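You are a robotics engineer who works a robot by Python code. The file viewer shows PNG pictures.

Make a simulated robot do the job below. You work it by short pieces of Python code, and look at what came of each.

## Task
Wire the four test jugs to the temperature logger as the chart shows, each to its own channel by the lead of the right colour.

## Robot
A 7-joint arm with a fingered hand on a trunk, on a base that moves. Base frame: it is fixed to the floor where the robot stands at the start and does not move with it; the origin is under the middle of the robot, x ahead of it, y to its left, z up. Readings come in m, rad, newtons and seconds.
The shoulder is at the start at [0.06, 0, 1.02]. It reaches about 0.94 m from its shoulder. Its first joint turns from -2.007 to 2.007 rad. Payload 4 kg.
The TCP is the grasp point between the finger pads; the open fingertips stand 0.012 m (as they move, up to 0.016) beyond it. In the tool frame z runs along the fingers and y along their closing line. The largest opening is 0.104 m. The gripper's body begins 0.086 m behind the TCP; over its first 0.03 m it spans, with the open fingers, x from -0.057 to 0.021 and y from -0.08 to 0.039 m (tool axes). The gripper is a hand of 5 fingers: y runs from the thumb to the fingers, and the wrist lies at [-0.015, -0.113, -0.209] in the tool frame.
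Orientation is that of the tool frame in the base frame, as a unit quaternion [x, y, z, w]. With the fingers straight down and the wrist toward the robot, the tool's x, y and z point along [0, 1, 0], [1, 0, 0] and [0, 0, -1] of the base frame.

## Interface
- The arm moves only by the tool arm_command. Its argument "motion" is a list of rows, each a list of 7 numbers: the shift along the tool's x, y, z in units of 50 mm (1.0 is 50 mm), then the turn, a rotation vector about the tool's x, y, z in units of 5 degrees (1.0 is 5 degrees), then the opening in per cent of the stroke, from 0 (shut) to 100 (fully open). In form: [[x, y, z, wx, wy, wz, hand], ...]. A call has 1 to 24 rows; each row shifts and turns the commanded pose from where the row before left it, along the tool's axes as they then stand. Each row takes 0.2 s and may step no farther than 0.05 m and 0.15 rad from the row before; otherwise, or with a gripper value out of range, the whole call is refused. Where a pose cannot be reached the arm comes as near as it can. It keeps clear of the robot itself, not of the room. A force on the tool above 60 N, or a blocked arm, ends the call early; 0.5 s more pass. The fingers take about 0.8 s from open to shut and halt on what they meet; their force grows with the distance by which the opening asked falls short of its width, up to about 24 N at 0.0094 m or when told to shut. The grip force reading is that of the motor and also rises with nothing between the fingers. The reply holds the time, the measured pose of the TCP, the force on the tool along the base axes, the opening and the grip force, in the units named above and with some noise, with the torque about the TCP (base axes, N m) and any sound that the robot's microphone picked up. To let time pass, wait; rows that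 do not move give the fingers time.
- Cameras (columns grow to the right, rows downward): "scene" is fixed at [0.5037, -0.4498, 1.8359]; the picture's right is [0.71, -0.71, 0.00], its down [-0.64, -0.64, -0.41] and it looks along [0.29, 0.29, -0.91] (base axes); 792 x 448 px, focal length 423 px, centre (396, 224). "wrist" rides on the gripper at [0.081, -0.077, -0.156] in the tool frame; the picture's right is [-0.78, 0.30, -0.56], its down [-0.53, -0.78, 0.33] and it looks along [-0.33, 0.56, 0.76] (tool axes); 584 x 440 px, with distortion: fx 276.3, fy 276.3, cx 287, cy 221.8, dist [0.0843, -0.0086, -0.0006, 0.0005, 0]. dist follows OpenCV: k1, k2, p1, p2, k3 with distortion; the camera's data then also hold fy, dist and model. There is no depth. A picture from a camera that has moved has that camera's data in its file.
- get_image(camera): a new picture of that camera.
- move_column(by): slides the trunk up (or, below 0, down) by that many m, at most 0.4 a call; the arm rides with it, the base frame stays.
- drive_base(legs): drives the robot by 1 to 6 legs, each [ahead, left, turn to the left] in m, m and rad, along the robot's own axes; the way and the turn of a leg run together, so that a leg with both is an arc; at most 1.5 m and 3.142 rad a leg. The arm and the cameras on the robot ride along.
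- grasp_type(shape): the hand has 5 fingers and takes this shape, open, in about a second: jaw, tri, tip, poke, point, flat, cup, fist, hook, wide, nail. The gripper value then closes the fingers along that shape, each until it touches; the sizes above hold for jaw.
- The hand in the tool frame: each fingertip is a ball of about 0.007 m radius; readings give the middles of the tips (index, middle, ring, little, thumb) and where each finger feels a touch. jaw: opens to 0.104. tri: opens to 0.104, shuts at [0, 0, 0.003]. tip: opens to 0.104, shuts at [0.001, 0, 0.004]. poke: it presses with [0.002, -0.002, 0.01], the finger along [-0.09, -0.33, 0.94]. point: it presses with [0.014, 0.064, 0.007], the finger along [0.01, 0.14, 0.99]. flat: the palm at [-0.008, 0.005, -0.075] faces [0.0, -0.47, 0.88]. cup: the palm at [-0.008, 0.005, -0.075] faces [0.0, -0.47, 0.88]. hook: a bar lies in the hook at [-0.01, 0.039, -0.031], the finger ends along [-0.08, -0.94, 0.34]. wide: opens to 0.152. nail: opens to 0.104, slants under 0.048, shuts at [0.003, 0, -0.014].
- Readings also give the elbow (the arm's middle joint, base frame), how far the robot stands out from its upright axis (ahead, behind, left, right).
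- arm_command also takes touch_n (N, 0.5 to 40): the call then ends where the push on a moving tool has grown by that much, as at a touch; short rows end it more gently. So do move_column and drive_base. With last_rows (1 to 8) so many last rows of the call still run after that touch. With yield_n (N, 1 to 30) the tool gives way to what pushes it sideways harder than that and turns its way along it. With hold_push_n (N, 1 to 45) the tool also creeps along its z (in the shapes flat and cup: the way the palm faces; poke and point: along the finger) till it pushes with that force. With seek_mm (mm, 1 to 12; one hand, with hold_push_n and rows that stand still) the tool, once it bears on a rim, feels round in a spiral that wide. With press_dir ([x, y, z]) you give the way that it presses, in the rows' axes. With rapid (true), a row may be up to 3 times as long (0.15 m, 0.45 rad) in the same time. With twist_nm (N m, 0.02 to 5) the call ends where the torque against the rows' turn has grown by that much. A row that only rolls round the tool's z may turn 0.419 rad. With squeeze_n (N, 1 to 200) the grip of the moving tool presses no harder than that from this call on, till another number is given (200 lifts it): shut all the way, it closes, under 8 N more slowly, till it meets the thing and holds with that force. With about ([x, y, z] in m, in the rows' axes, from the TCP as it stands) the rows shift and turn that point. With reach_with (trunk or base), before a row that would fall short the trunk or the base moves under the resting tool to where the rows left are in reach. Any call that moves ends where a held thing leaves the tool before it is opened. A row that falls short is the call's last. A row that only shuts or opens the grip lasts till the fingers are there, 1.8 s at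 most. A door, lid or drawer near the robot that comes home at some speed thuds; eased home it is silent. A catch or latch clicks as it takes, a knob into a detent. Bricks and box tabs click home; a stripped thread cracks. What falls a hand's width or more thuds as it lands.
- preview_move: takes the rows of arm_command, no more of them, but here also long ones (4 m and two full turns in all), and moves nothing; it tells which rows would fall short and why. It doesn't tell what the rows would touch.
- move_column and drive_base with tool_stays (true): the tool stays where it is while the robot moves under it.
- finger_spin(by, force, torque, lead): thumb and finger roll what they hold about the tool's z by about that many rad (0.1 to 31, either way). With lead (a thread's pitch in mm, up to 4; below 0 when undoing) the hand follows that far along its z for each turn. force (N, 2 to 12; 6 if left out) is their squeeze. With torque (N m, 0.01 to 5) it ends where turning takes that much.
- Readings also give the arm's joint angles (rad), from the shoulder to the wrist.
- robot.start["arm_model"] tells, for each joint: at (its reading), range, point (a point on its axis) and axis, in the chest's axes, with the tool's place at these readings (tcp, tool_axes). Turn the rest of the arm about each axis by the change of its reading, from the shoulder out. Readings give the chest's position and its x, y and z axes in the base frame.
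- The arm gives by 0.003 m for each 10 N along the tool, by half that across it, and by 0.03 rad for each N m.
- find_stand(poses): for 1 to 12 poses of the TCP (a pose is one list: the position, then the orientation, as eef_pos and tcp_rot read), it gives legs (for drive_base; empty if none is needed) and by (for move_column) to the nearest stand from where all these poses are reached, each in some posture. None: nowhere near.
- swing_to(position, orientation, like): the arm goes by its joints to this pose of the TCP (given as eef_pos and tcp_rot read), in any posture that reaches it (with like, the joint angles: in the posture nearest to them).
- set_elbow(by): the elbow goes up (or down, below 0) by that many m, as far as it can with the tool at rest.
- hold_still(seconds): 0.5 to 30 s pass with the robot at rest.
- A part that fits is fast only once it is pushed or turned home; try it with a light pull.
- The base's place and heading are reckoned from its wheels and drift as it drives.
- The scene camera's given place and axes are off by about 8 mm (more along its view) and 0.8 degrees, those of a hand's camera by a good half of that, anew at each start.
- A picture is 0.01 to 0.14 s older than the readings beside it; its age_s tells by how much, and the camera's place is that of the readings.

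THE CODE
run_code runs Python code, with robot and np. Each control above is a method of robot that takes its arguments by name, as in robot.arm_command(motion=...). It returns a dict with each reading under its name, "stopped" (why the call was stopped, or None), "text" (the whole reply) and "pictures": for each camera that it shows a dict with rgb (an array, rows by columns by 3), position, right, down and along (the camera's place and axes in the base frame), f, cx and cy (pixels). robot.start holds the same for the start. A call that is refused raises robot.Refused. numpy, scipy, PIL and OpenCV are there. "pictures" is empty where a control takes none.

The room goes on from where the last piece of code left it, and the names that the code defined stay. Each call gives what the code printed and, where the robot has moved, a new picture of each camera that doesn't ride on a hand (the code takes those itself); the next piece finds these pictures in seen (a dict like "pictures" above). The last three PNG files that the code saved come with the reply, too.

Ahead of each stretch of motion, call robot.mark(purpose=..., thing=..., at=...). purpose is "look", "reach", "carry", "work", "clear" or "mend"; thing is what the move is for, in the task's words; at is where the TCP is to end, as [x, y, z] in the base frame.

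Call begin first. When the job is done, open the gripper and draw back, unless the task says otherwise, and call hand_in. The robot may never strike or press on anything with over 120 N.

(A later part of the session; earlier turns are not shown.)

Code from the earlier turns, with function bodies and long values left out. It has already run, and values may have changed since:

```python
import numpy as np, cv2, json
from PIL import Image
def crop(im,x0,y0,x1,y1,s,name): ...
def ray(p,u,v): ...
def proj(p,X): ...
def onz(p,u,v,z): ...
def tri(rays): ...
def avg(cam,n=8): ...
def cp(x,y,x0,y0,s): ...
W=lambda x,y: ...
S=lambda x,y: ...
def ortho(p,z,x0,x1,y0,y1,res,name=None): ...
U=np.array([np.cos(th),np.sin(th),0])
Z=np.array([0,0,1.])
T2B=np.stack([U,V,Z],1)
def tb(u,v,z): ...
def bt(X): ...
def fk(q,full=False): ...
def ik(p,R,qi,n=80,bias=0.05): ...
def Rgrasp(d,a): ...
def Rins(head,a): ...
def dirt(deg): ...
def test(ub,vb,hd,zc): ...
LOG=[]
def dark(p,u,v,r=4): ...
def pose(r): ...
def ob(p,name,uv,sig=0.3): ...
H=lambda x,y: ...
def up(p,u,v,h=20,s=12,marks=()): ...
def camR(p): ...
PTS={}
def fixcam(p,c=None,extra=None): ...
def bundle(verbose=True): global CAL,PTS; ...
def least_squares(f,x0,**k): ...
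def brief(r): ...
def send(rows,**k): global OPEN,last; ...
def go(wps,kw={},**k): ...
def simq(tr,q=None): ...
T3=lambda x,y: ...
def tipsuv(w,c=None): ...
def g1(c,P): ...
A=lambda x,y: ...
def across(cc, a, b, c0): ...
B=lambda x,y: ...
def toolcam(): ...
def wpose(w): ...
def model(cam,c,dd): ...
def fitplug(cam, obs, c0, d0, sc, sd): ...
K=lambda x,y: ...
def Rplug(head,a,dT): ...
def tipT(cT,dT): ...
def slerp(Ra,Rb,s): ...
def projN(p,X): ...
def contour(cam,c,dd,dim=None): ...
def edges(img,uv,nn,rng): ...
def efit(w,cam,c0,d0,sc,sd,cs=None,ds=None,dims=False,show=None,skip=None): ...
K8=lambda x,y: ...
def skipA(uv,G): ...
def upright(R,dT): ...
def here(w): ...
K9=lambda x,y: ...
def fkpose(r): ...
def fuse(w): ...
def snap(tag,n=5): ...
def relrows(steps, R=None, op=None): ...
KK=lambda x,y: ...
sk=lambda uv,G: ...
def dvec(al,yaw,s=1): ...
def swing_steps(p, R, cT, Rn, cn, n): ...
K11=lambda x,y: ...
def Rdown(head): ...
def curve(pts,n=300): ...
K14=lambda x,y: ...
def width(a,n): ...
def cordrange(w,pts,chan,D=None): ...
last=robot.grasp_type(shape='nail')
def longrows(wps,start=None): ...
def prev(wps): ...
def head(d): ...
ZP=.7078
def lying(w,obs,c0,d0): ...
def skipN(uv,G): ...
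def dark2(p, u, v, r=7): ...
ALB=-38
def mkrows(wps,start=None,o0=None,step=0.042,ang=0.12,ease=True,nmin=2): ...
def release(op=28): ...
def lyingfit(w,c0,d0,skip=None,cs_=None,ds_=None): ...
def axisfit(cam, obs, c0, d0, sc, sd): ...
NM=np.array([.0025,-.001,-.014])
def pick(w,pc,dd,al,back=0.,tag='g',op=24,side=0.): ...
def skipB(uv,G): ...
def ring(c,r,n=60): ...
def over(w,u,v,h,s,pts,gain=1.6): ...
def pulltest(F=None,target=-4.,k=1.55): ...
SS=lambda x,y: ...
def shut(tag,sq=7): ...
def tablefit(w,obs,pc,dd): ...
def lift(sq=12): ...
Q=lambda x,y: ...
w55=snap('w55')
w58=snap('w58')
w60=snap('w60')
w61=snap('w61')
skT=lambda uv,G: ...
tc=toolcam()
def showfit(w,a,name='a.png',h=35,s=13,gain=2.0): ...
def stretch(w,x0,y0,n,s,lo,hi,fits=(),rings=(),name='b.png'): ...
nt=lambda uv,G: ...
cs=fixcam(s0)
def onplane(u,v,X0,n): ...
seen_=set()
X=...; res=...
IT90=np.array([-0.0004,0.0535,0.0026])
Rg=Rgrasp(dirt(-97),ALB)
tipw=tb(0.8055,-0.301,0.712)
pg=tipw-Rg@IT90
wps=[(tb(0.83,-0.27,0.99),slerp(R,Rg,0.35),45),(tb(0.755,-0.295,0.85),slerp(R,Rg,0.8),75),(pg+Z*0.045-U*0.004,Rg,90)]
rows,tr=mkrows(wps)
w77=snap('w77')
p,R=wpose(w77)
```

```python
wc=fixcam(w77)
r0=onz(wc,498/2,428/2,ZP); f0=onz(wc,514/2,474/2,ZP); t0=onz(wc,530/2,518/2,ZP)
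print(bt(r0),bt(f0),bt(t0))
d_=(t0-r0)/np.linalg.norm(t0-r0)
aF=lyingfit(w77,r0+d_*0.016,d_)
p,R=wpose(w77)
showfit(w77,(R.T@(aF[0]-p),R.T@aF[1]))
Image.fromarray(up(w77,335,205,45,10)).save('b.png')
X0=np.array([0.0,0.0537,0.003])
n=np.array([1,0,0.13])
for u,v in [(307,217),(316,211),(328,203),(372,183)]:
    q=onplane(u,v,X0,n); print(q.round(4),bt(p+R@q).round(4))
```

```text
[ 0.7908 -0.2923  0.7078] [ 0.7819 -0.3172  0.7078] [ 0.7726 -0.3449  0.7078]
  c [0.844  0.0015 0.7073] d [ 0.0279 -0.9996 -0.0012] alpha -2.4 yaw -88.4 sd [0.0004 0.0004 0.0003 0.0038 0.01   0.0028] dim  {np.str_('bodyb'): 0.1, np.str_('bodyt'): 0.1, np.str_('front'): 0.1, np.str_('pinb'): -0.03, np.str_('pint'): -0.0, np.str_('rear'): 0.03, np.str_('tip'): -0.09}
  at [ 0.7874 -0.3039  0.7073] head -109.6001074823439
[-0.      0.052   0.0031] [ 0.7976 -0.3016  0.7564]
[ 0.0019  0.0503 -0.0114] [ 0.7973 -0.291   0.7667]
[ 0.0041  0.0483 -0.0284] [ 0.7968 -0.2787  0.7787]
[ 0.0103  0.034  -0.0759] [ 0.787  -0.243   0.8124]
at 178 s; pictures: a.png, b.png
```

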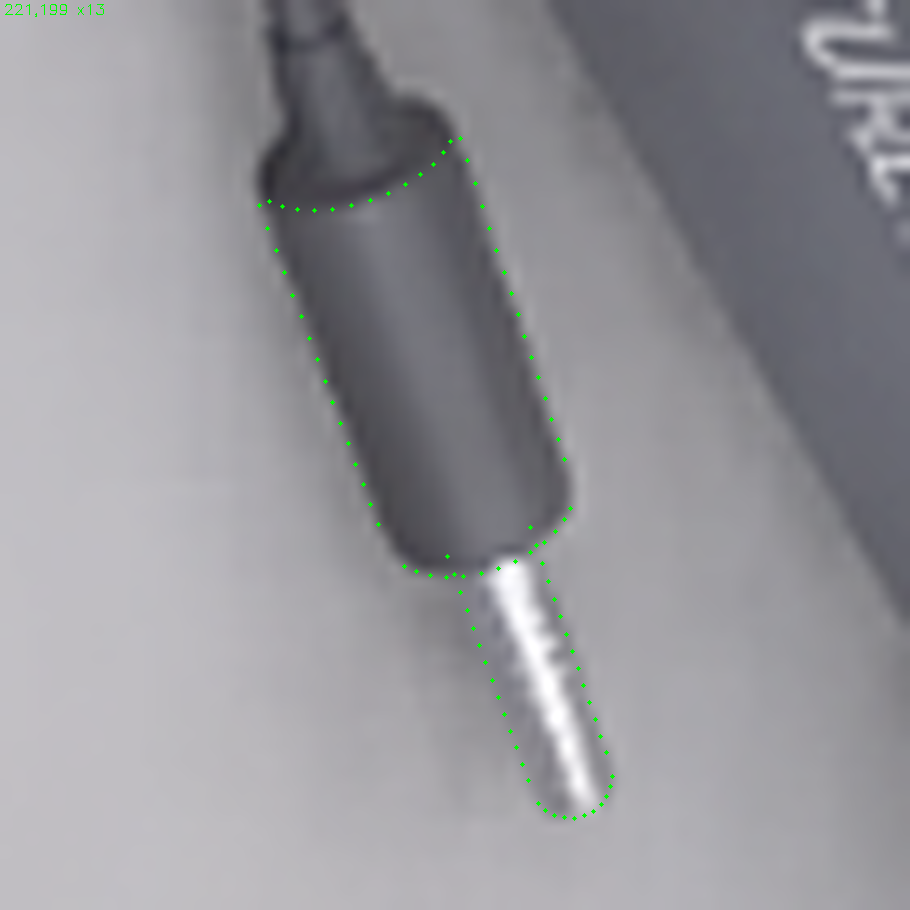

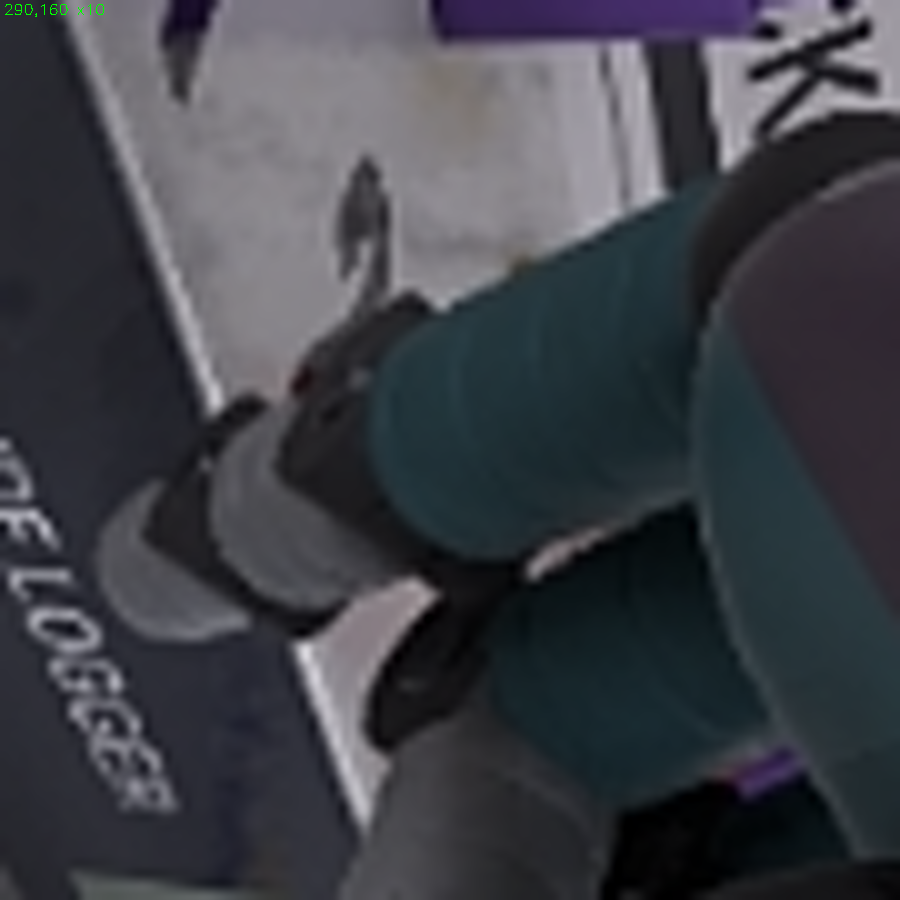

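```python
p,R=wpose(w77)
it=np.array([-0.0002,0.0533,0.0033])
e=tb(0.8062,-0.303,0.7118)-(p+R@it)
print(T2B.T@e)
eh=np.r_[e[:2],0]; ez=e[2]*Z
st=[(eh*.6+ez*.2,),(eh*.4+ez*.3,),(ez*.3,),(ez*.2,)]
rows=relrows(st,R,op=90)
r=send(rows,touch_n=4)
p,R=pose(last)
print('index',bt(p+R@np.array(last['fingertips'][0])))
if last['stopped'] is None:
    robot.mark(purpose='work',thing='draw the black plug away from the logger to grasp it',at=list(map(float,p-U*0.027)))
    rows=relrows([(-U*0.0054+Z*0.0002,)]*5+[([0,0,0],)],R)
    for i,o in enumerate([83,75,67,59,52,52]): rows[i][6]=o
    r=send(rows)
w78=snap('w78')
Image.fromarray(w78['rgb']).resize((1168,880),Image.LANCZOS).save('a.png')
p,R=wpose(w78)
for i in (0,4): print(bt(p+R@np.array(last['fingertips'][i])))
```

```text
[ 0.0074 -0.001  -0.0446]
t 180.8 stop None | tcp [ 0.8098 -0.0013  0.7145] table [ 0.7545 -0.2941  0.7145] F [0.5, -0.4, 0.4] T [-0.02, -0.03, -0.01] gap 0.0943 grip 0.2 q [-0.059, 1.644, 0.531, 1.466, 1.007, -1.302, -1.288]
    joints allow a turn about the tool's z of: [1.222, -1.047]
    tips [-0.0001, 0.0537, 0.0041] [-0.0004, -0.0556, 0.0028]
index [ 0.8075 -0.3033  0.7111]
t 182.5 stop None | tcp [ 0.7838 -0.0109  0.7159] table [ 0.7268 -0.2936  0.7159] F [0.2, -0.3, 0.6] T [0.01, 0.02, 0.01] gap 0.0558 grip 10.1 q [-0.058, 1.651, 0.536, 1.541, 0.986, -1.351, -1.222]
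    joints allow a turn about the tool's z of: [1.396, -1.222]
    tips [-0.0001, 0.0321, -0.0088] [-0.0009, -0.0343, -0.0079]
[ 0.7588 -0.2921  0.7232]
[ 0.6927 -0.2851  0.7231]
at 183 s; pictures: scene, a.png
```

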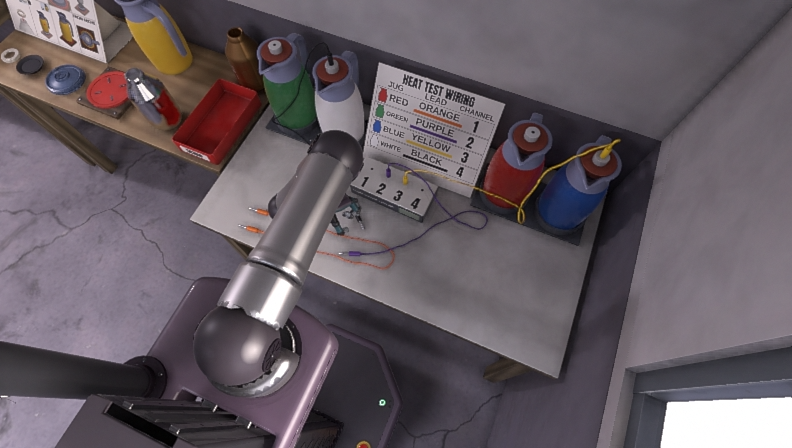

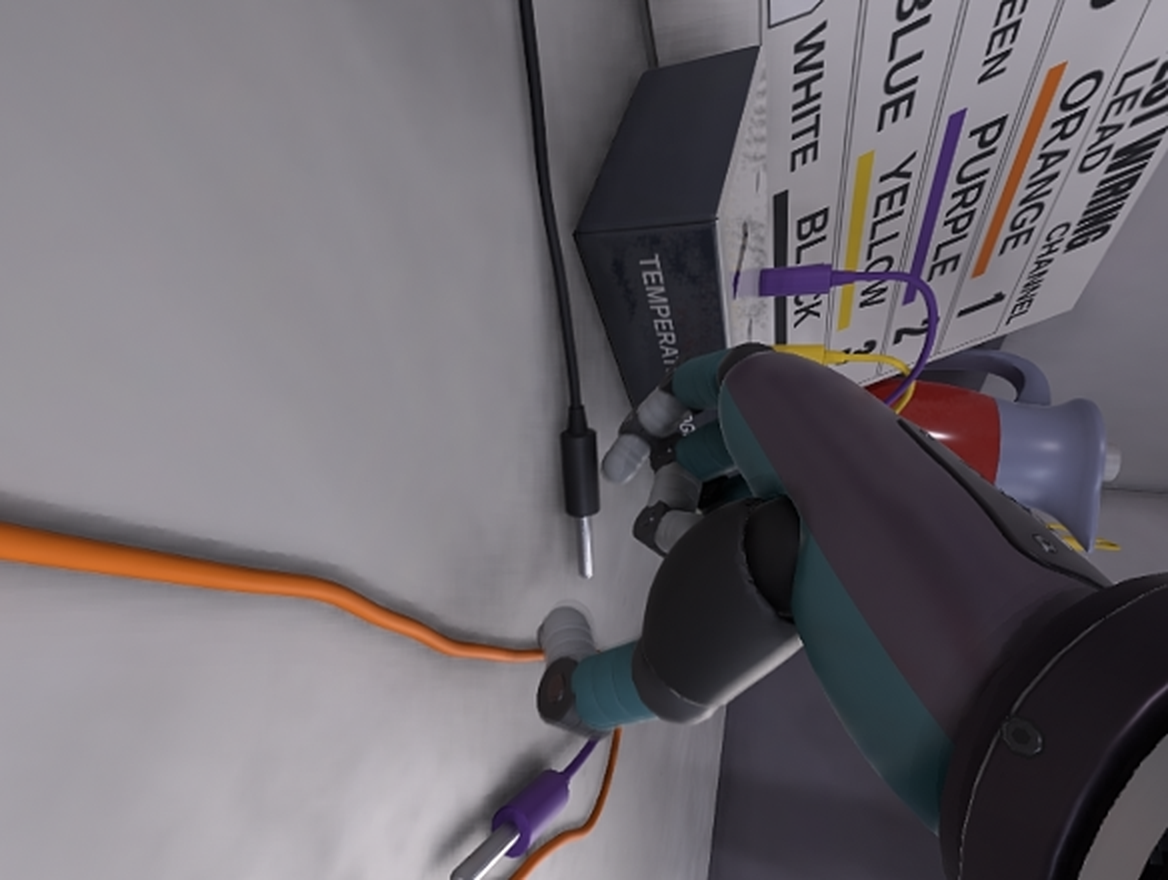

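```python
w79=snap('w79')
wc=fixcam(w79)
r0=onz(wc,578/2,437/2,ZP); f0=onz(wc,582/2,507/2,ZP); t0=onz(wc,587/2,572/2,ZP)
print(bt(r0),bt(f0),bt(t0))
d_=(t0-r0)/np.linalg.norm(t0-r0)
aF=lyingfit(w79,r0+d_*0.016,d_)
p,R=wpose(w79)
showfit(w79,(R.T@(aF[0]-p),R.T@aF[1]),h=45,s=10)
print(last['text'])
```

```text
[ 0.7633 -0.2823  0.7078] [ 0.7445 -0.3041  0.7078] [ 0.7262 -0.3272  0.7078]
  c [ 0.8134 -0.004   0.7069] d [-0.2969 -0.9549 -0.0109] alpha -2.1 yaw -72.7 sd [0.0005 0.0005 0.0003 0.0063 0.0097 0.0027] dim  {np.str_('bodyb'): 0.12, np.str_('bodyt'): 0.03, np.str_('front'): 0.01, np.str_('pinb'): -0.16, np.str_('pint'): 0.95, np.str_('rear'): 1.11, np.str_('tip'): 0.1}
  at [ 0.7569 -0.2979  0.7069] head -128.47058897911103
clock: 182.5
eef_pos: [0.7838, -0.0109, 0.7159]
tcp_rot: [0.581, 0.746, -0.2, 0.255]
contact_force: [0.2, -0.3, 0.6]
torque: [0.01, 0.02, 0.01]
finger_gap: 0.0558
grip_force: 10.1
shape: nail
fingertips: [[-0.0001, 0.0321, -0.0088], [-0.0097, -0.0043, -0.0473], [-0.0241, -0.0072, -0.0561], [-0.0362, -0.0083, -0.0615], [-0.0009, -0.0343, -0.0079]]
joint angles: [-0.058, 1.651, 0.536, 1.541, 0.986, -1.351, -1.222]
elbow: [0.7307, -0.081, 1.1925]
joints allow a turn about the tool's z of: [1.396, -1.222]
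trunk travel left (down, up): [-0.8, 0.19]
robot x, y, heading: [0.3591, -0.2548, 0.381]
stands out: [0.553, 0.276, 0.276, 0.276]
chest position: [0.3621, -0.2514, 1.2196]
chest axes: [[0.9279, 0.3727, -0.0018], [-0.3727, 0.9279, -0.001], [0.0013, 0.0016, 1.0]]
at 183 s; pictures: a.png
```

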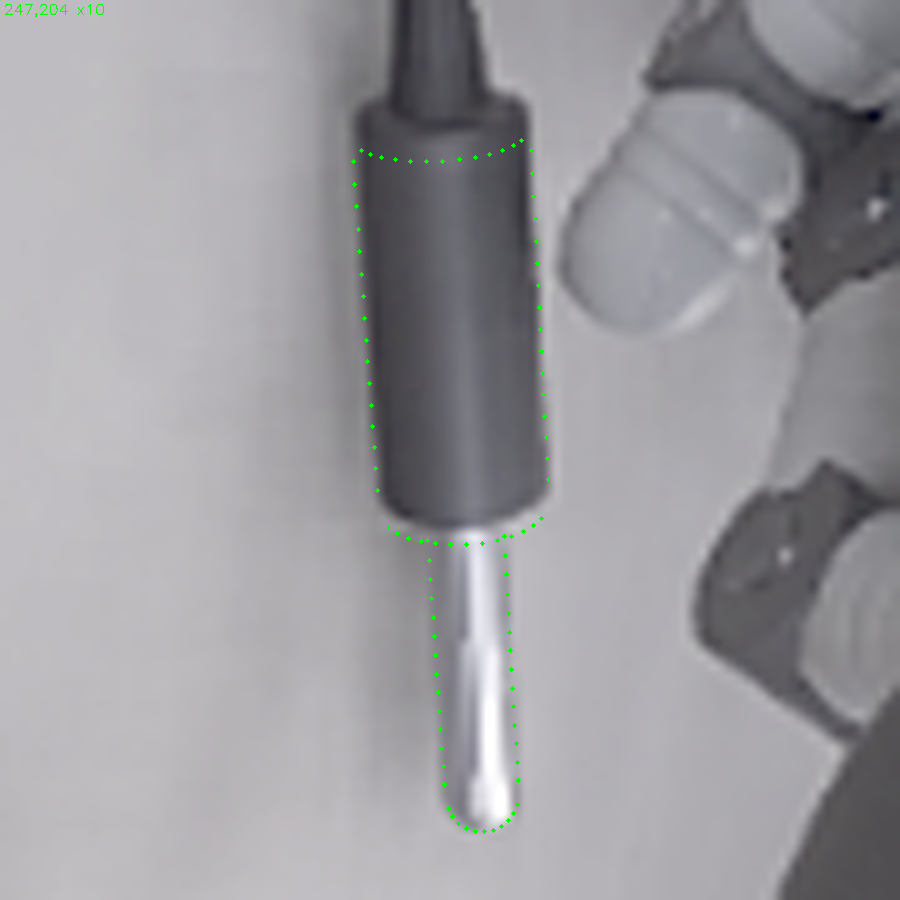

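```python
c0,d0=axisfit(wc,{-0.016:cp(441,108,247,204,10),0.016:cp(464,492,247,204,10),0.0455:cp(483,815,247,204,10)},np.r_[aF[0][:2],ZP],aF[1],np.vstack([np.eye(3)/.01,Z/.0002]),np.vstack([np.eye(3)/.3,Z/.002]))
print(bt(c0),head(d0))
aF=lyingfit(w79,c0,d0)
showfit(w79,(R.T@(aF[0]-p),R.T@aF[1]),h=45,s=10)
pF=np.r_[aF[0][:2],ZP]; dF=aF[1].copy(); dF[2]=0; dF/=np.linalg.norm(dF)
HP=dict(dip=((0.003,0.035,-0.019),.008),pip=((0.006,0.047,-0.040),.009),mcp=((0.011,0.033,-0.077),.011),midpip=((-0.011,0.042,-0.04),.009),back=((0.010,0.028,-0.09),.011),back2=((0.010,0.02,-0.116),.012),cam=((0.081,-0.077,-0.156),.02),wrist=((-0.015,-0.113,-0.209),.05))
for hd in (head(dF),head(dF)+6):
    Rg=Rgrasp(dirt(hd),ALB); pg=pF-dF*0.003-Rg@NM
    print(hd,prev([(pg+Z*.02,Rg,24),(pg,Rg,24)]))
    for k_,(q,rad) in HP.items(): print('  ',k_,bt(pg+Rg@np.array(q)).round(3),rad)
```

```text
res px [ 0.2  0.2 -0.1 -0.1 -0.2 -0.1]
[ 0.757  -0.2952  0.7078] -129.3898183056367
  c [ 0.8125 -0.0012  0.7078] d [-0.3238 -0.9461 -0.0047] alpha -0.8 yaw -71.1 sd [0.0005 0.0005 0.0003 0.0064 0.0096 0.0027] dim  {np.str_('bodyb'): 0.1, np.str_('bodyt'): 0.17, np.str_('front'): 0.02, np.str_('pinb'): 0.15, np.str_('pint'): 0.95, np.str_('rear'): -0.11, np.str_('tip'): -0.12}
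  at [ 0.757  -0.2949  0.7078] head -130.09510147372887
every row is in reach
-130.09510147372887 True
   dip [ 0.789 -0.313  0.711] 0.008
   pip [ 0.808 -0.309  0.726] 0.009
   mcp [ 0.814 -0.28   0.752] 0.011
   midpip [ 0.795 -0.316  0.737] 0.009
   back [ 0.815 -0.271  0.763] 0.011
   back2 [ 0.819 -0.254  0.784] 0.012
   cam [ 0.797 -0.13   0.771] 0.02
   wrist [ 0.742 -0.139  0.872] 0.05
every row is in reach
-124.09510147372887 True
   dip [ 0.791 -0.31   0.711] 0.008
   pip [ 0.809 -0.304  0.726] 0.009
   mcp [ 0.813 -0.274  0.752] 0.011
   midpip [ 0.798 -0.312  0.737] 0.009
   back [ 0.813 -0.265  0.763] 0.011
   back2 [ 0.815 -0.248  0.784] 0.012
   cam [ 0.78  -0.126  0.771] 0.02
   wrist [ 0.726 -0.142  0.872] 0.05
at 183 s; pictures: scene, a.png
```

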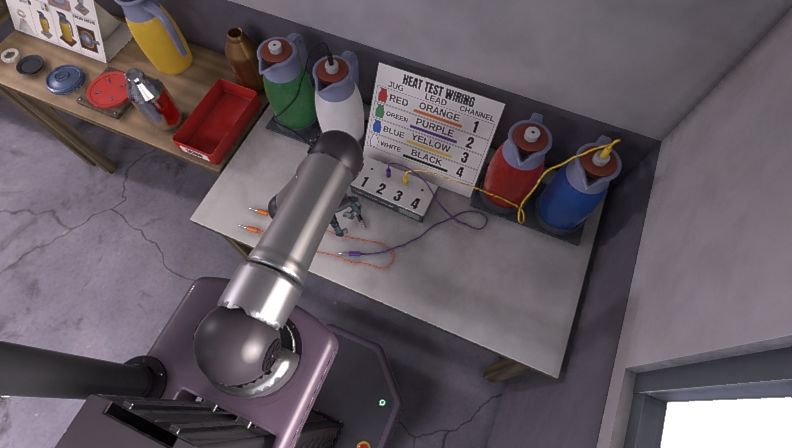

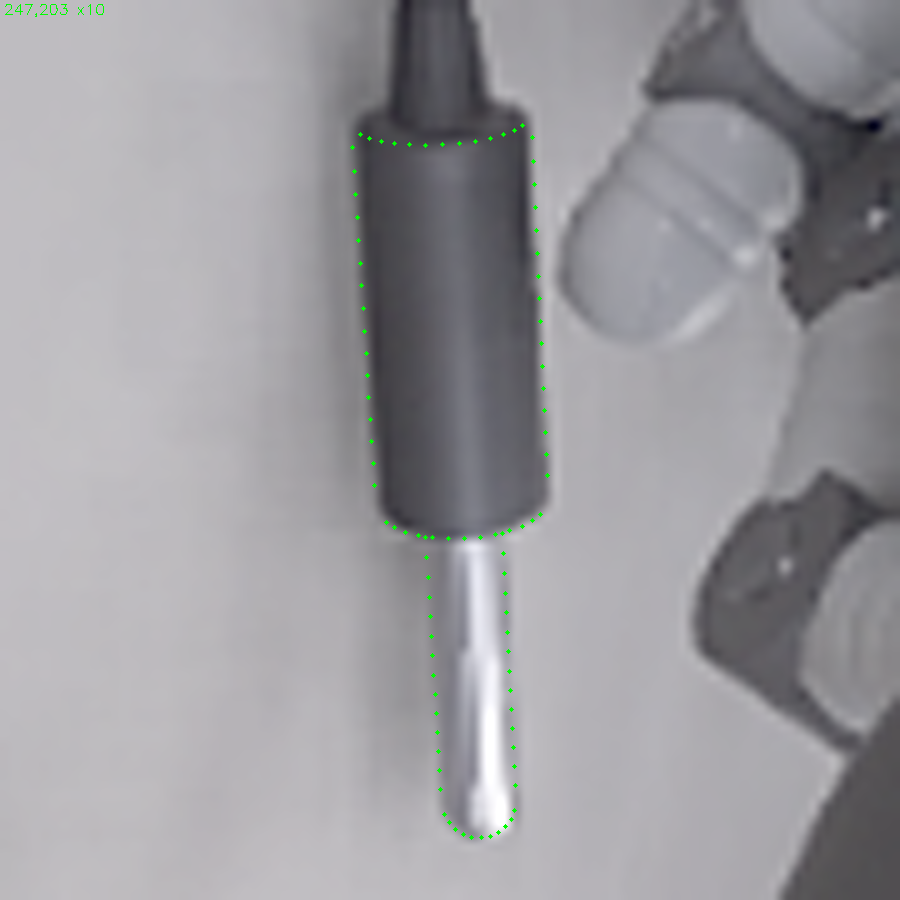

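```python
Rg=Rgrasp(dirt(-131),ALB)
NM36=np.array([0.0015,-0.001,-0.012])
pg=pF-dF*0.0035-Rg@(NM36+np.array([0,0.0095,0]))
p,R=wpose(w79)
wps=[(pg+Z*0.018,Rg,38),(pg+Z*0.007,Rg,36)]
rows,tr=mkrows(wps,start=(p,R),step=0.02)
for t in tr: print(bt(t[0]+t[1]@np.array([0.001,0.028,-0.011])).round(4))
print(prev(wps))
robot.mark(purpose='reach',thing='other plug of the black lead',at=list(map(float,pg)))
r=send(rows)
w80=snap('w80')
p,R=wpose(w80)
for i in (0,4): print(bt(p+R@np.array(last['fingertips'][i])))
Image.fromarray(w80['rgb']).resize((1168,880),Image.LANCZOS).save('a.png')
aF2=lyingfit(w80,pF,dF,skip=lambda uv,G:(uv[:,1]>282)&(uv[:,0]<305))
showfit(w80,(R.T@(aF2[0]-p),R.T@aF2[1]),'b.png',h=45,s=10)
```

```text
[ 0.7581 -0.2917  0.7244]
[ 0.763  -0.2957  0.7247]
[ 0.7673 -0.2996  0.725 ]
[ 0.7703 -0.3026  0.7252]
[ 0.7722 -0.3046  0.7253]
[ 0.7732 -0.3056  0.7253]
[ 0.7733 -0.3058  0.7235]
[ 0.7733 -0.3058  0.7143]
every row is in reach
True
t 185.2 stop None | tcp [ 0.8041 -0.0053  0.7054] table [ 0.7478 -0.2957  0.7054] F [-0.5, 0.5, -0.1] T [-0.02, 0.04, -0.02] gap 0.0393 grip 0.0 q [-0.063, 1.773, 0.691, 1.105, 1.377, -1.503, -1.276]
    joints allow a turn about the tool's z of: [0.698, -1.396]
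    tips [0.0013, 0.0261, -0.0141] [0.0017, -0.0268, -0.016]
[ 0.7743 -0.3049  0.7162]
[ 0.7352 -0.2691  0.7175]
  c [0.8125 0.0001 0.7069] d [-0.3318 -0.9433 -0.0078] alpha -1.3 yaw -70.6 sd [0.0001 0.0007 0.0003 0.0043 0.0095 0.0023] dim  {np.str_('bodyb'): 0.11, np.str_('bodyt'): -0.0, np.str_('front'): 0.1, np.str_('pinb'): 0.23, np.str_('pint'): 0.46, np.str_('rear'): 0.23, np.str_('tip'): 0.02}
  at [ 0.7576 -0.2937  0.7069] head -130.5810490717447
at 185 s; pictures: scene, a.png, b.png
```

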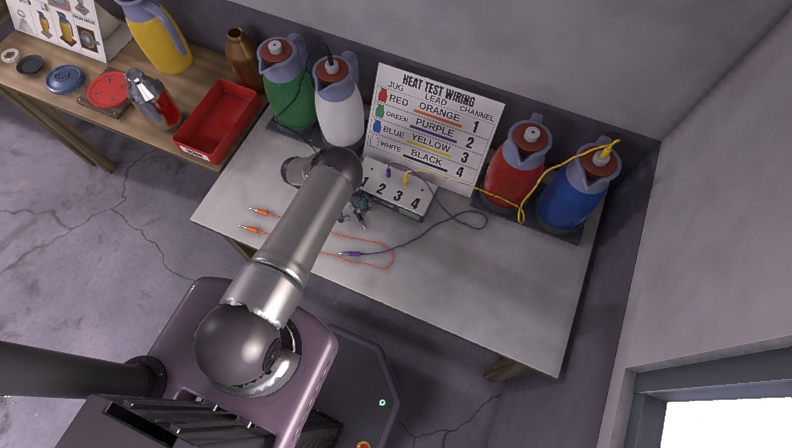

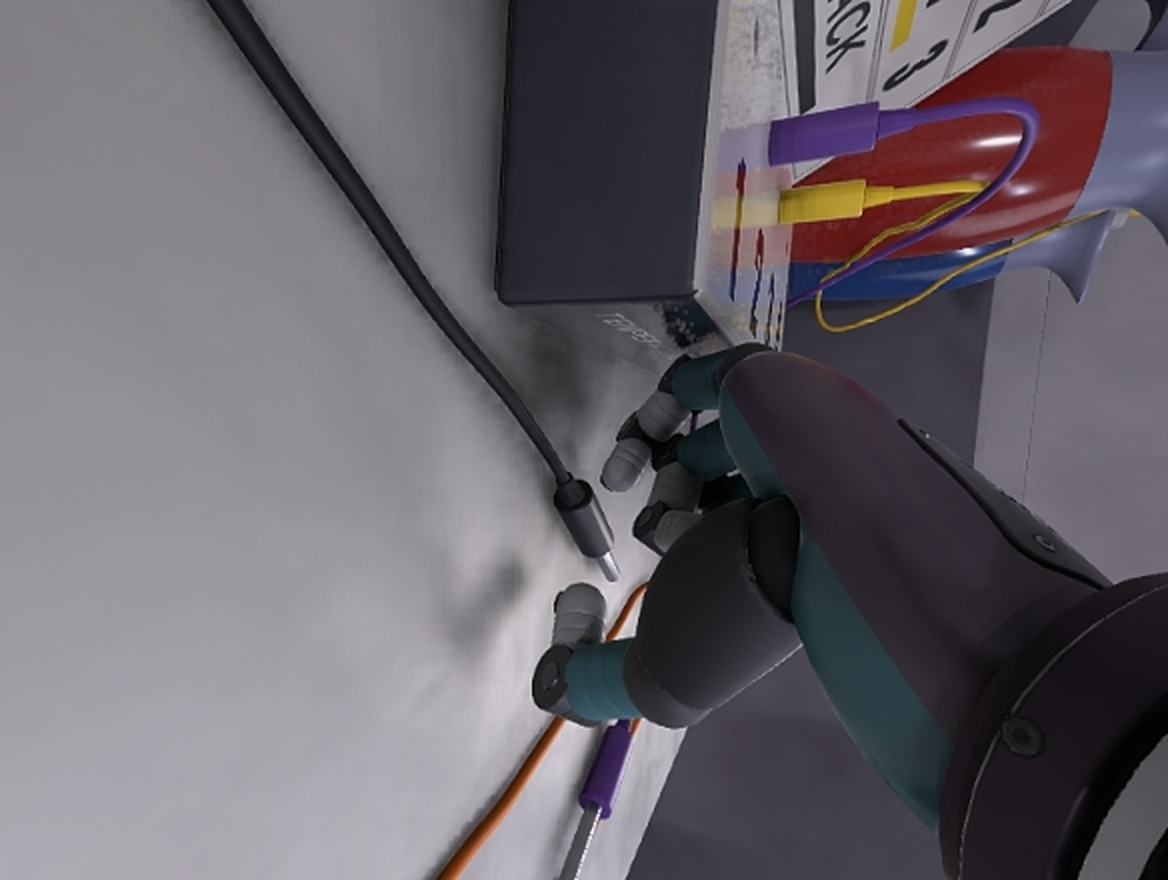

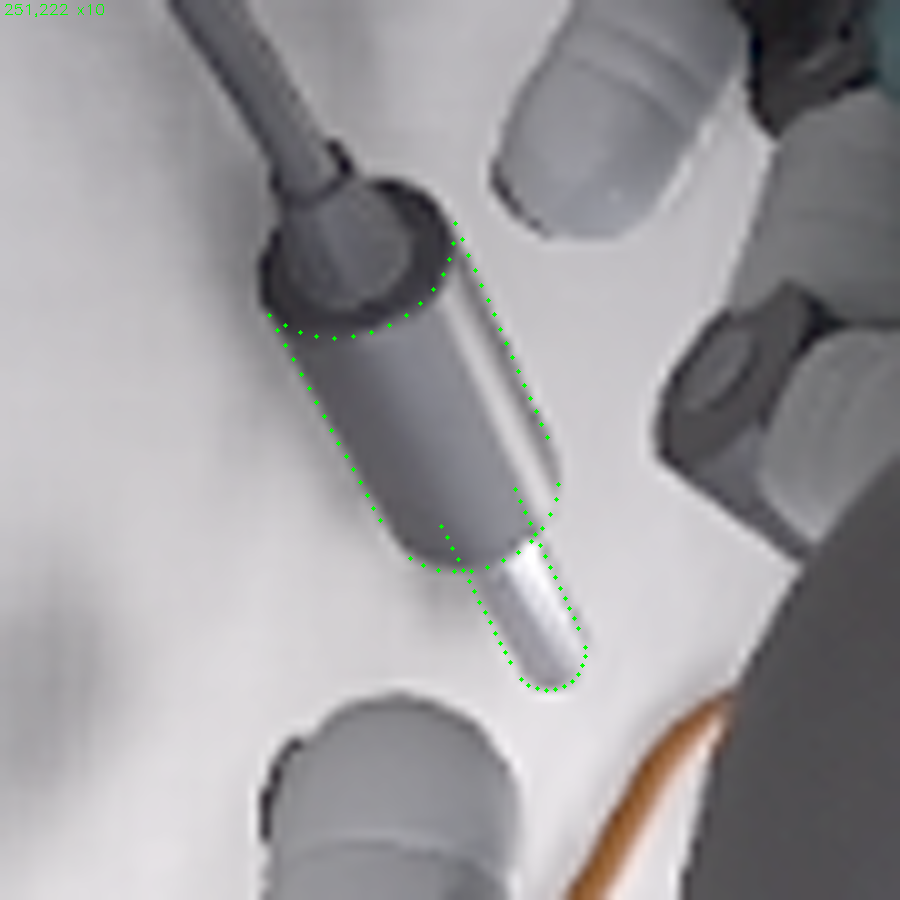

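```python
p,R=wpose(w80)
ey=-R[:,1]*0.002
r=send(relrows([(ey-Z*.003,)]+[([0,0,-.003],)]*4,R),touch_n=3)
p,R=pose(last)
hts=[(p+R@np.array(last['fingertips'][i]))[2] for i in (0,4)]; print(hts)
if last['stopped'] and min(hts)<0.7102:
    w81=shut('w81')
else:
    w81=snap('w81')
crop(w81['rgb'],250,220,350,320,9,'b.png')
```

```text
t 186.7 stop stopped in row 5: the force on the tool changed by as much as was asked; the commanded pose now lies on the row's line, as far along as the tool got | tcp [ 0.8026 -0.0047  0.6978] table [ 0.7466 -0.2946  0.6978] F [-0.6, 0.2, 0.0] T [-0.01, 0.01, 0.02] gap 0.0347 grip 5.9 q [-0.072, 1.791, 0.688, 1.086, 1.374, -1.496, -1.274]
    joints allow a turn about the tool's z of: [0.524, -1.396]
    stopped in row 5: the force on the tool changed by as much as was asked; the commanded pose now lies on the row's line, as far along as the tool got
    tips [0.0029, 0.0217, -0.0152] [0.0024, -0.0255, -0.0149]
[np.float64(0.7079435759628226), np.float64(0.7081987617242017)]
t 188.6 stop None | tcp [ 0.8033 -0.0046  0.6981] table [ 0.7473 -0.2948  0.6981] F [2.1, -0.8, 3.8] T [0.04, 0.02, -0.03] gap 0.0111 grip 3.3 q [-0.077, 1.792, 0.688, 1.077, 1.377, -1.503, -1.281]
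    mean force: [0.57, -0.18, 3.7]
    touch: [[0.0066, 0.0056, -0.0092], -, -, -, [0.004, -0.0096, -0.0108]]
    joints allow a turn about the tool's z of: [0.524, -1.396]
    tips [0.0033, 0.0097, -0.0131] [0.0017, -0.015, -0.015]
    ball heights [np.float64(0.0067), np.float64(0.0091)]
at 189 s; pictures: scene, b.png
```

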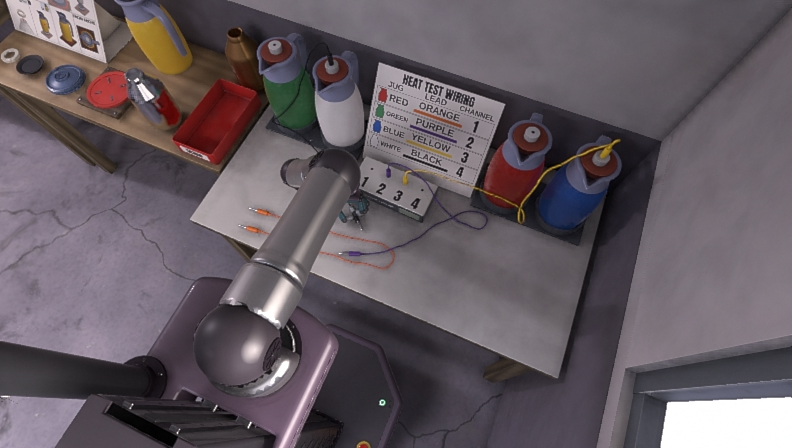

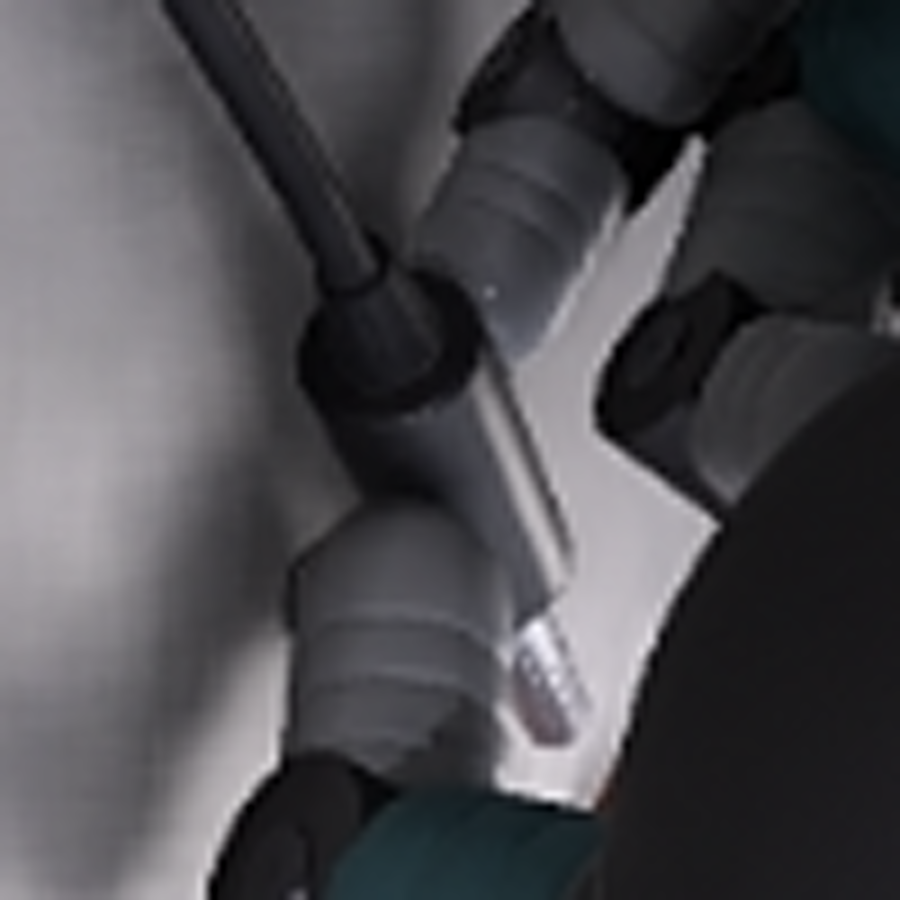

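```python
p,R=wpose(w81)
dn=R.T@Z
c0,d0=axisfit(tc,{-0.016:cp(388,343,250,220,9),0.045:cp(556,715,250,220,9)},np.array([0.001,-0.002,-0.011]),R.T@dF,np.vstack([np.eye(3)/.004]),np.vstack([np.eye(3)/.1,dn/.005]))
print(c0,d0,bt(p+R@c0))
r=send([[0,0,0,0,0,0,0]]*2,squeeze_n=16)
w82=snap('w82')
p,R=wpose(w82); dn=R.T@Z
cz=c0+dn*(ZP-(p+R@c0)[2])
a82=efit(w82,tc,cz,d0,np.vstack([np.eye(3)/.003,dn/.0006]),np.vstack([np.eye(3)/.1,dn/.02]),cs=c0,ds=d0,skip=skipB)
showfit(w82,a82)
```

```text
res px [-0.2 -0.   0.2  0. ]
[ 0.0003 -0.0014 -0.0103] [-0.7851 -0.0084  0.6193] [ 0.7508 -0.2884  0.7073]
t 189.6 stop None | tcp [ 0.8025 -0.003   0.7004] table [ 0.7471 -0.293   0.7004] F [-0.4, 0.3, 4.8] T [0.08, 0.02, 0.02] gap 0.009 grip 15.6 q [-0.077, 1.792, 0.688, 1.077, 1.379, -1.503, -1.281]
    mean force: [-0.12, -0.12, 3.94]
    touch: [[0.0013, 0.0046, -0.0088], -, -, -, [0.0011, -0.0089, -0.0112]]
    joints allow a turn about the tool's z of: [0.524, -1.396]
    tips [0.0031, 0.0101, -0.0135] [0.0022, -0.0136, -0.0145]
  c [-0.0003 -0.0009 -0.0096] d [-0.7857 -0.0255  0.6181] alpha 38.2 yaw -1.5 sd [0.0005 0.0004 0.0008 0.008  0.0031 0.0066] dim  {np.str_('bodyb'): 0.03, np.str_('bodyt'): 0.02, np.str_('front'): 0.2, np.str_('pint'): -0.12, np.str_('rear'): 0.06, np.str_('tip'): 0.01}
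at 190 s; pictures: scene, a.png
```

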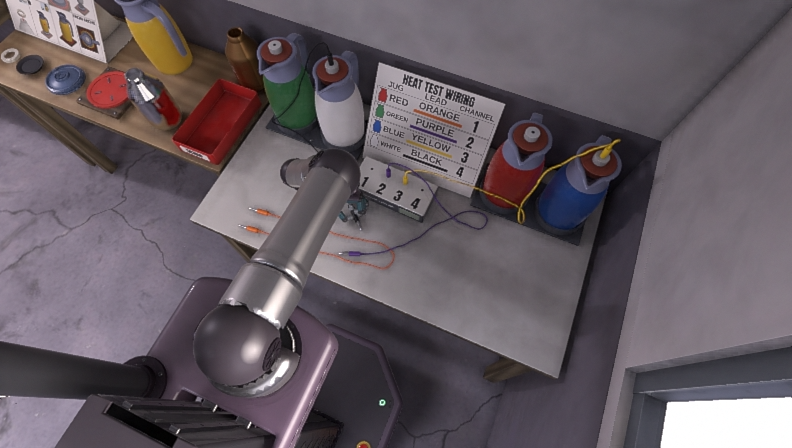

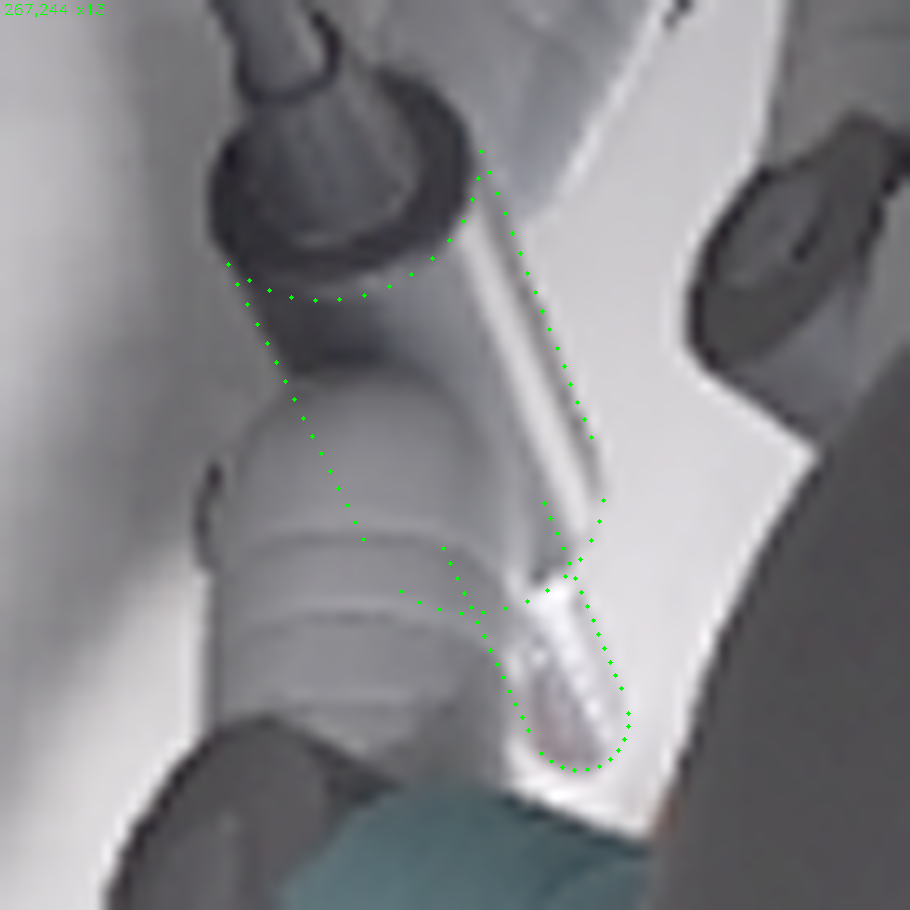

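```python
s2=avg('scene',10)
crop(s2['rgb'],370,140,530,250,7,'a.png')
Image.fromarray(w82['rgb']).resize((1168,880),Image.LANCZOS).save('b.png')
Image.fromarray(w60['rgb'][260:440,180:360]).resize((900,900),Image.LANCZOS).save('c.png')
```

```text
at 190 s; pictures: a.png, b.png, c.png
```

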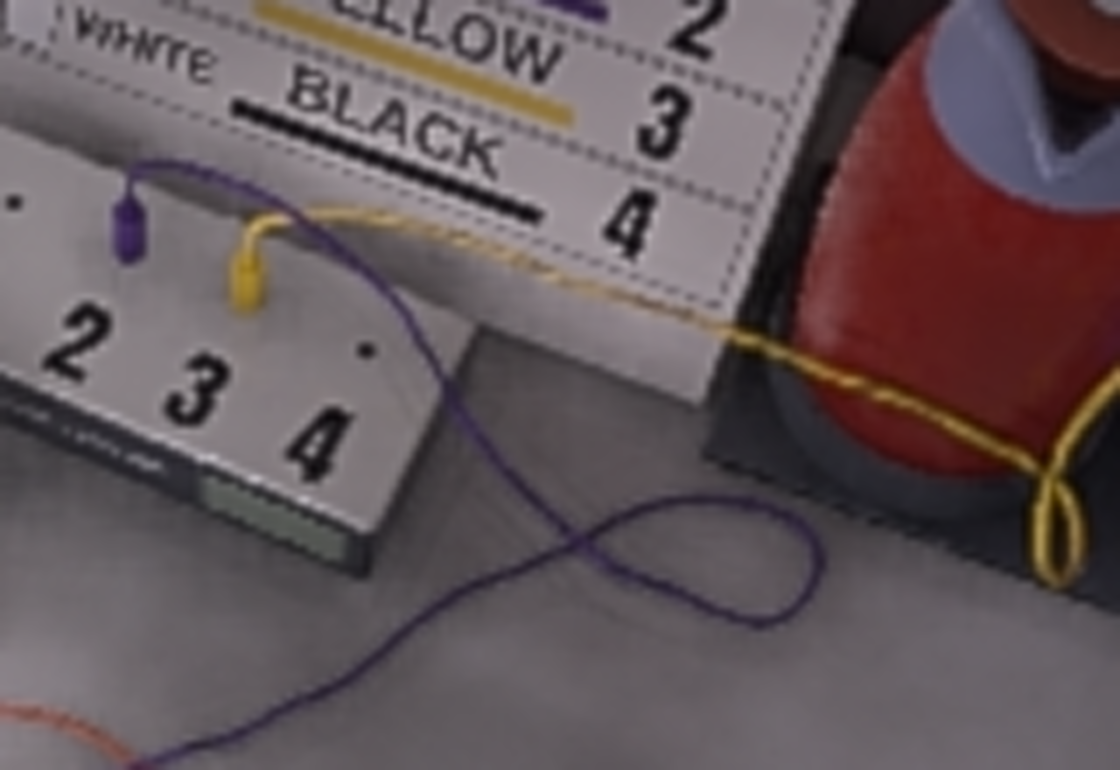

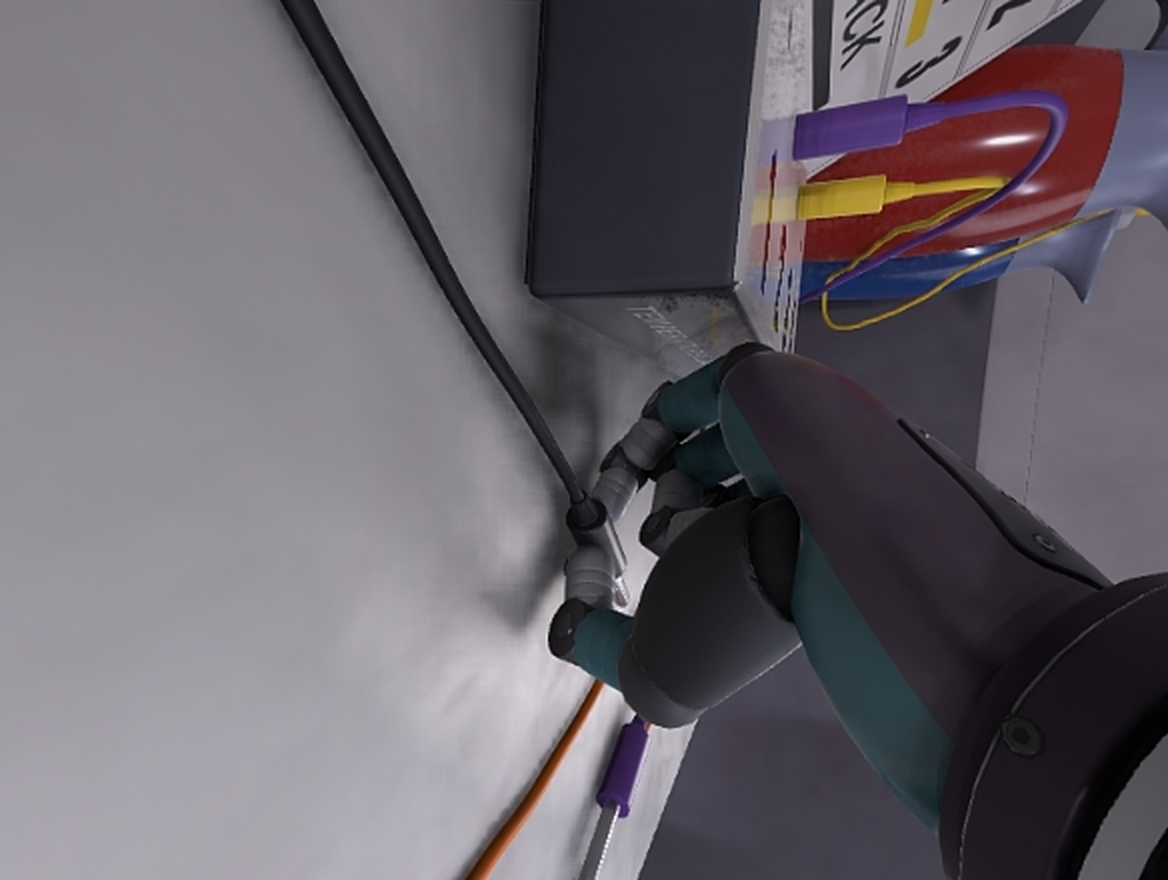

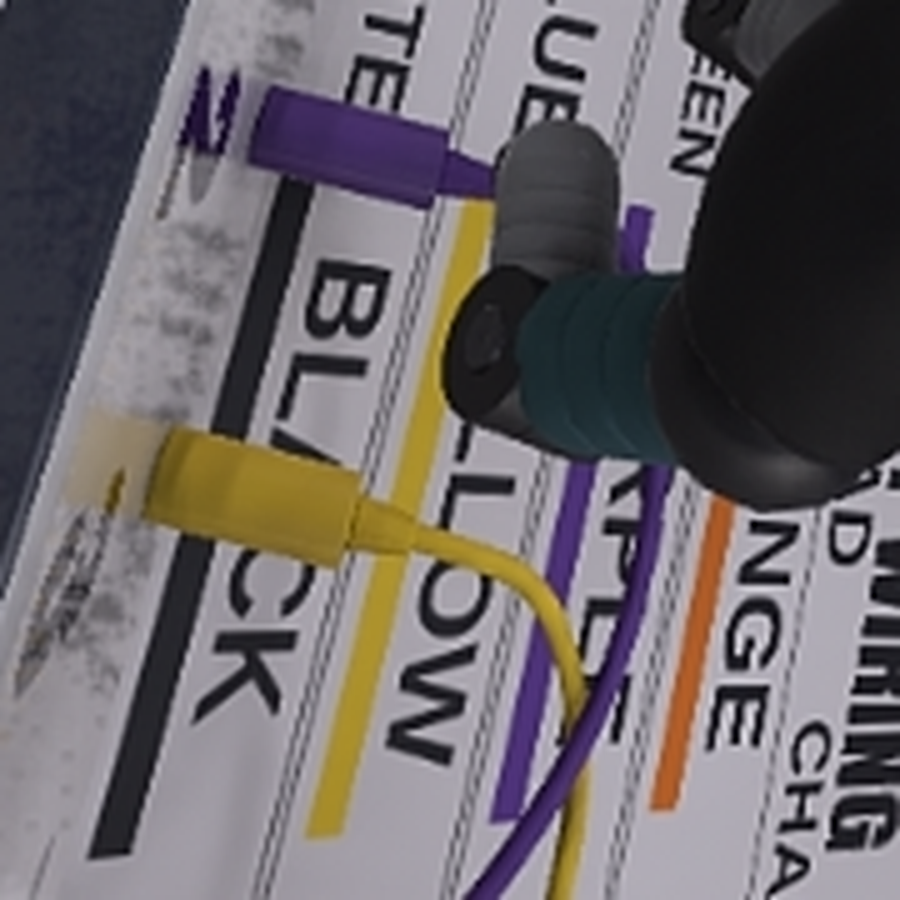

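```python
def poly(pts,n=400):
    pts=np.array(pts,float); d=np.r_[0,np.cumsum(np.linalg.norm(np.diff(pts,axis=0),axis=1))]
    t=np.linspace(0,d[-1],n); return np.c_[np.interp(t,d,pts[:,0]),np.interp(t,d,pts[:,1])]
def match(camA,ptsA,camB,curveB,z0=0.70,z1=0.87):
    out=[]
    for q in ptsA:
        zs=np.linspace(z0,z1,171); X=np.array([onz(camA,q[0],q[1],z) for z in zs]); uv=projN(camB,X)
        d=np.min(np.linalg.norm(uv[:,None]-curveB[None],axis=2),axis=1); i=np.argmin(d)
        out.append(X[i]); print('  ',bt(X[i]).round(3),round(d[i],1))
    return np.array(out)
wc=fixcam(w82)
puB=poly([(945/2,108/2),(1020/2,98/2),(1055/2,105/2),(1058/2,130/2),(1030/2,170/2),(980/2,208/2),(900/2,252/2),(805/2,300/2)])
puA=[cp(x,y,370,140,7) for x,y in [(165,163),(230,180),(290,208),(340,250),(390,298),(420,345),(455,405),(500,470)]]
print('purple'); PU=match(cs,puA,wc,puB)
yeB=poly([(915/2,188/2),(985/2,180/2),(1003/2,183/2),(985/2,195/2),(940/2,217/2),(890/2,235/2),(850/2,265/2),(825/2,290/2)])
yeA=[cp(x,y,370,140,7) for x,y in [(280,220),(350,213),(430,232),(520,265),(620,297),(720,328)]]
print('yellow'); YE=match(cs,yeA,wc,yeB)
```

```text
purple
   [ 0.897 -0.347  0.829] 0.4
   [ 0.911 -0.369  0.809] 0.2
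   [ 0.894 -0.402  0.834] 0.6
   [ 0.89  -0.425  0.824] 0.3
   [ 0.886 -0.449  0.809] 0.0
   [ 0.88  -0.466  0.792] 0.2
   [ 0.873 -0.486  0.769] 0.0
   [ 0.86  -0.512  0.754] 11.5
yellow
   [ 0.895 -0.398  0.822] 0.2
   [ 0.902 -0.424  0.834] 0.2
   [ 0.915 -0.454  0.82 ] 0.1
   [ 0.912 -0.493  0.825] 0.3
   [ 0.919 -0.534  0.816] 0.3
   [ 0.927 -0.575  0.807] 0.2
at 190 s; pictures: none, as the robot has not moved
```

```python
h4=PTS['h4']
robot.mark(purpose='carry',thing='black plug to channel 4',at=list(map(float,h4+Z*0.06-Rins(58,ALB)@NM)))
sq=lift(12)
print(sq)
w83=snap('w83')
a83=efit(w83,tc,a82[0],a82[1],np.eye(3)/.0012,np.eye(3)/.1,skip=skipB)
showfit(w83,a83)
cT,dT=a83[0],a83[1]; tT=tipT(cT,dT)
p,R=pose(last)
for hd in (45,55,65,75):
    Ri=Rins(hd,ALB)
    wps=[(tb(0.76,-0.37,0.80),slerp(R,Ri,0.55),0),(h4+T2B@np.array([-0.08,0,0.02])-Ri@tT,Ri,0),(h4+Z*.012-Ri@tT,Ri,0),(h4-Z*.04-Ri@tT,Ri,0)]
    print(hd,prev(wps))
    for off in [(-0.09,0,0.02),(-0.08,-0.005,0.02),(-0.07,-0.01,0.018),(-0.06,-0.02,0.018)]:
        pw=h4+T2B@np.array(off)-Ri@tT
        print('   ',off,proj(tc,Ri.T@(h4-pw)).round(0),proj(tc,Ri.T@(PTS['h1']-pw)).round(0))
```

```text
t 190.7 stop None | tcp [ 0.8027 -0.0054  0.7252] table [ 0.7464 -0.2953  0.7252] F [0.7, 1.0, 0.0] T [-0.02, -0.01, 0.01] gap 0.0078 grip 5.2 q [-0.051, 1.728, 0.696, 1.162, 1.391, -1.527, -1.267]
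    touch: [[0.0017, 0.0049, -0.0118], -, -, -, [0.0025, -0.0088, -0.0125]]
    joints allow a turn about the tool's z of: [0.873, -1.396]
    tips [0.0027, 0.0099, -0.0132] [0.0027, -0.0149, -0.0154]
23
  c [ 0.0005 -0.0014 -0.0097] d [-0.7988 -0.0542  0.5991] alpha 36.9 yaw -3.1 sd [0.0004 0.0004 0.0007 0.0082 0.0034 0.0065] dim  {np.str_('bodyb'): -0.08, np.str_('bodyt'): -0.11, np.str_('front'): 0.41, np.str_('pint'): 0.32, np.str_('rear'): 0.04, np.str_('tip'): -0.13}
every row is in reach
45 True
    (-0.09, 0, 0.02) [274. 243.] [126. 324.]
    (-0.08, -0.005, 0.02) [274. 251.] [121. 335.]
    (-0.07, -0.01, 0.018) [273. 259.] [115. 348.]
    (-0.06, -0.02, 0.018) [268. 272.] [104. 365.]
every row is in reach
55 True
    (-0.09, 0, 0.02) [287. 236.] [143. 292.]
    (-0.08, -0.005, 0.02) [285. 245.] [137. 302.]
    (-0.07, -0.01, 0.018) [283. 253.] [130. 312.]
    (-0.06, -0.02, 0.018) [276. 264.] [119. 325.]
every row is in reach
65 True
    (-0.09, 0, 0.02) [301. 231.] [161. 264.]
    (-0.08, -0.005, 0.02) [298. 240.] [155. 273.]
    (-0.07, -0.01, 0.018) [294. 248.] [148. 281.]
    (-0.06, -0.02, 0.018) [285. 258.] [137. 292.]
every row is in reach
75 True
    (-0.09, 0, 0.02) [315. 228.] [180. 241.]
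    (-0.08, -0.005, 0.02) [311. 237.] [174. 249.]
    (-0.07, -0.01, 0.018) [305. 244.] [166. 256.]
    (-0.06, -0.02, 0.018) [295. 253.] [156. 264.]
at 191 s; pictures: scene, a.png
```

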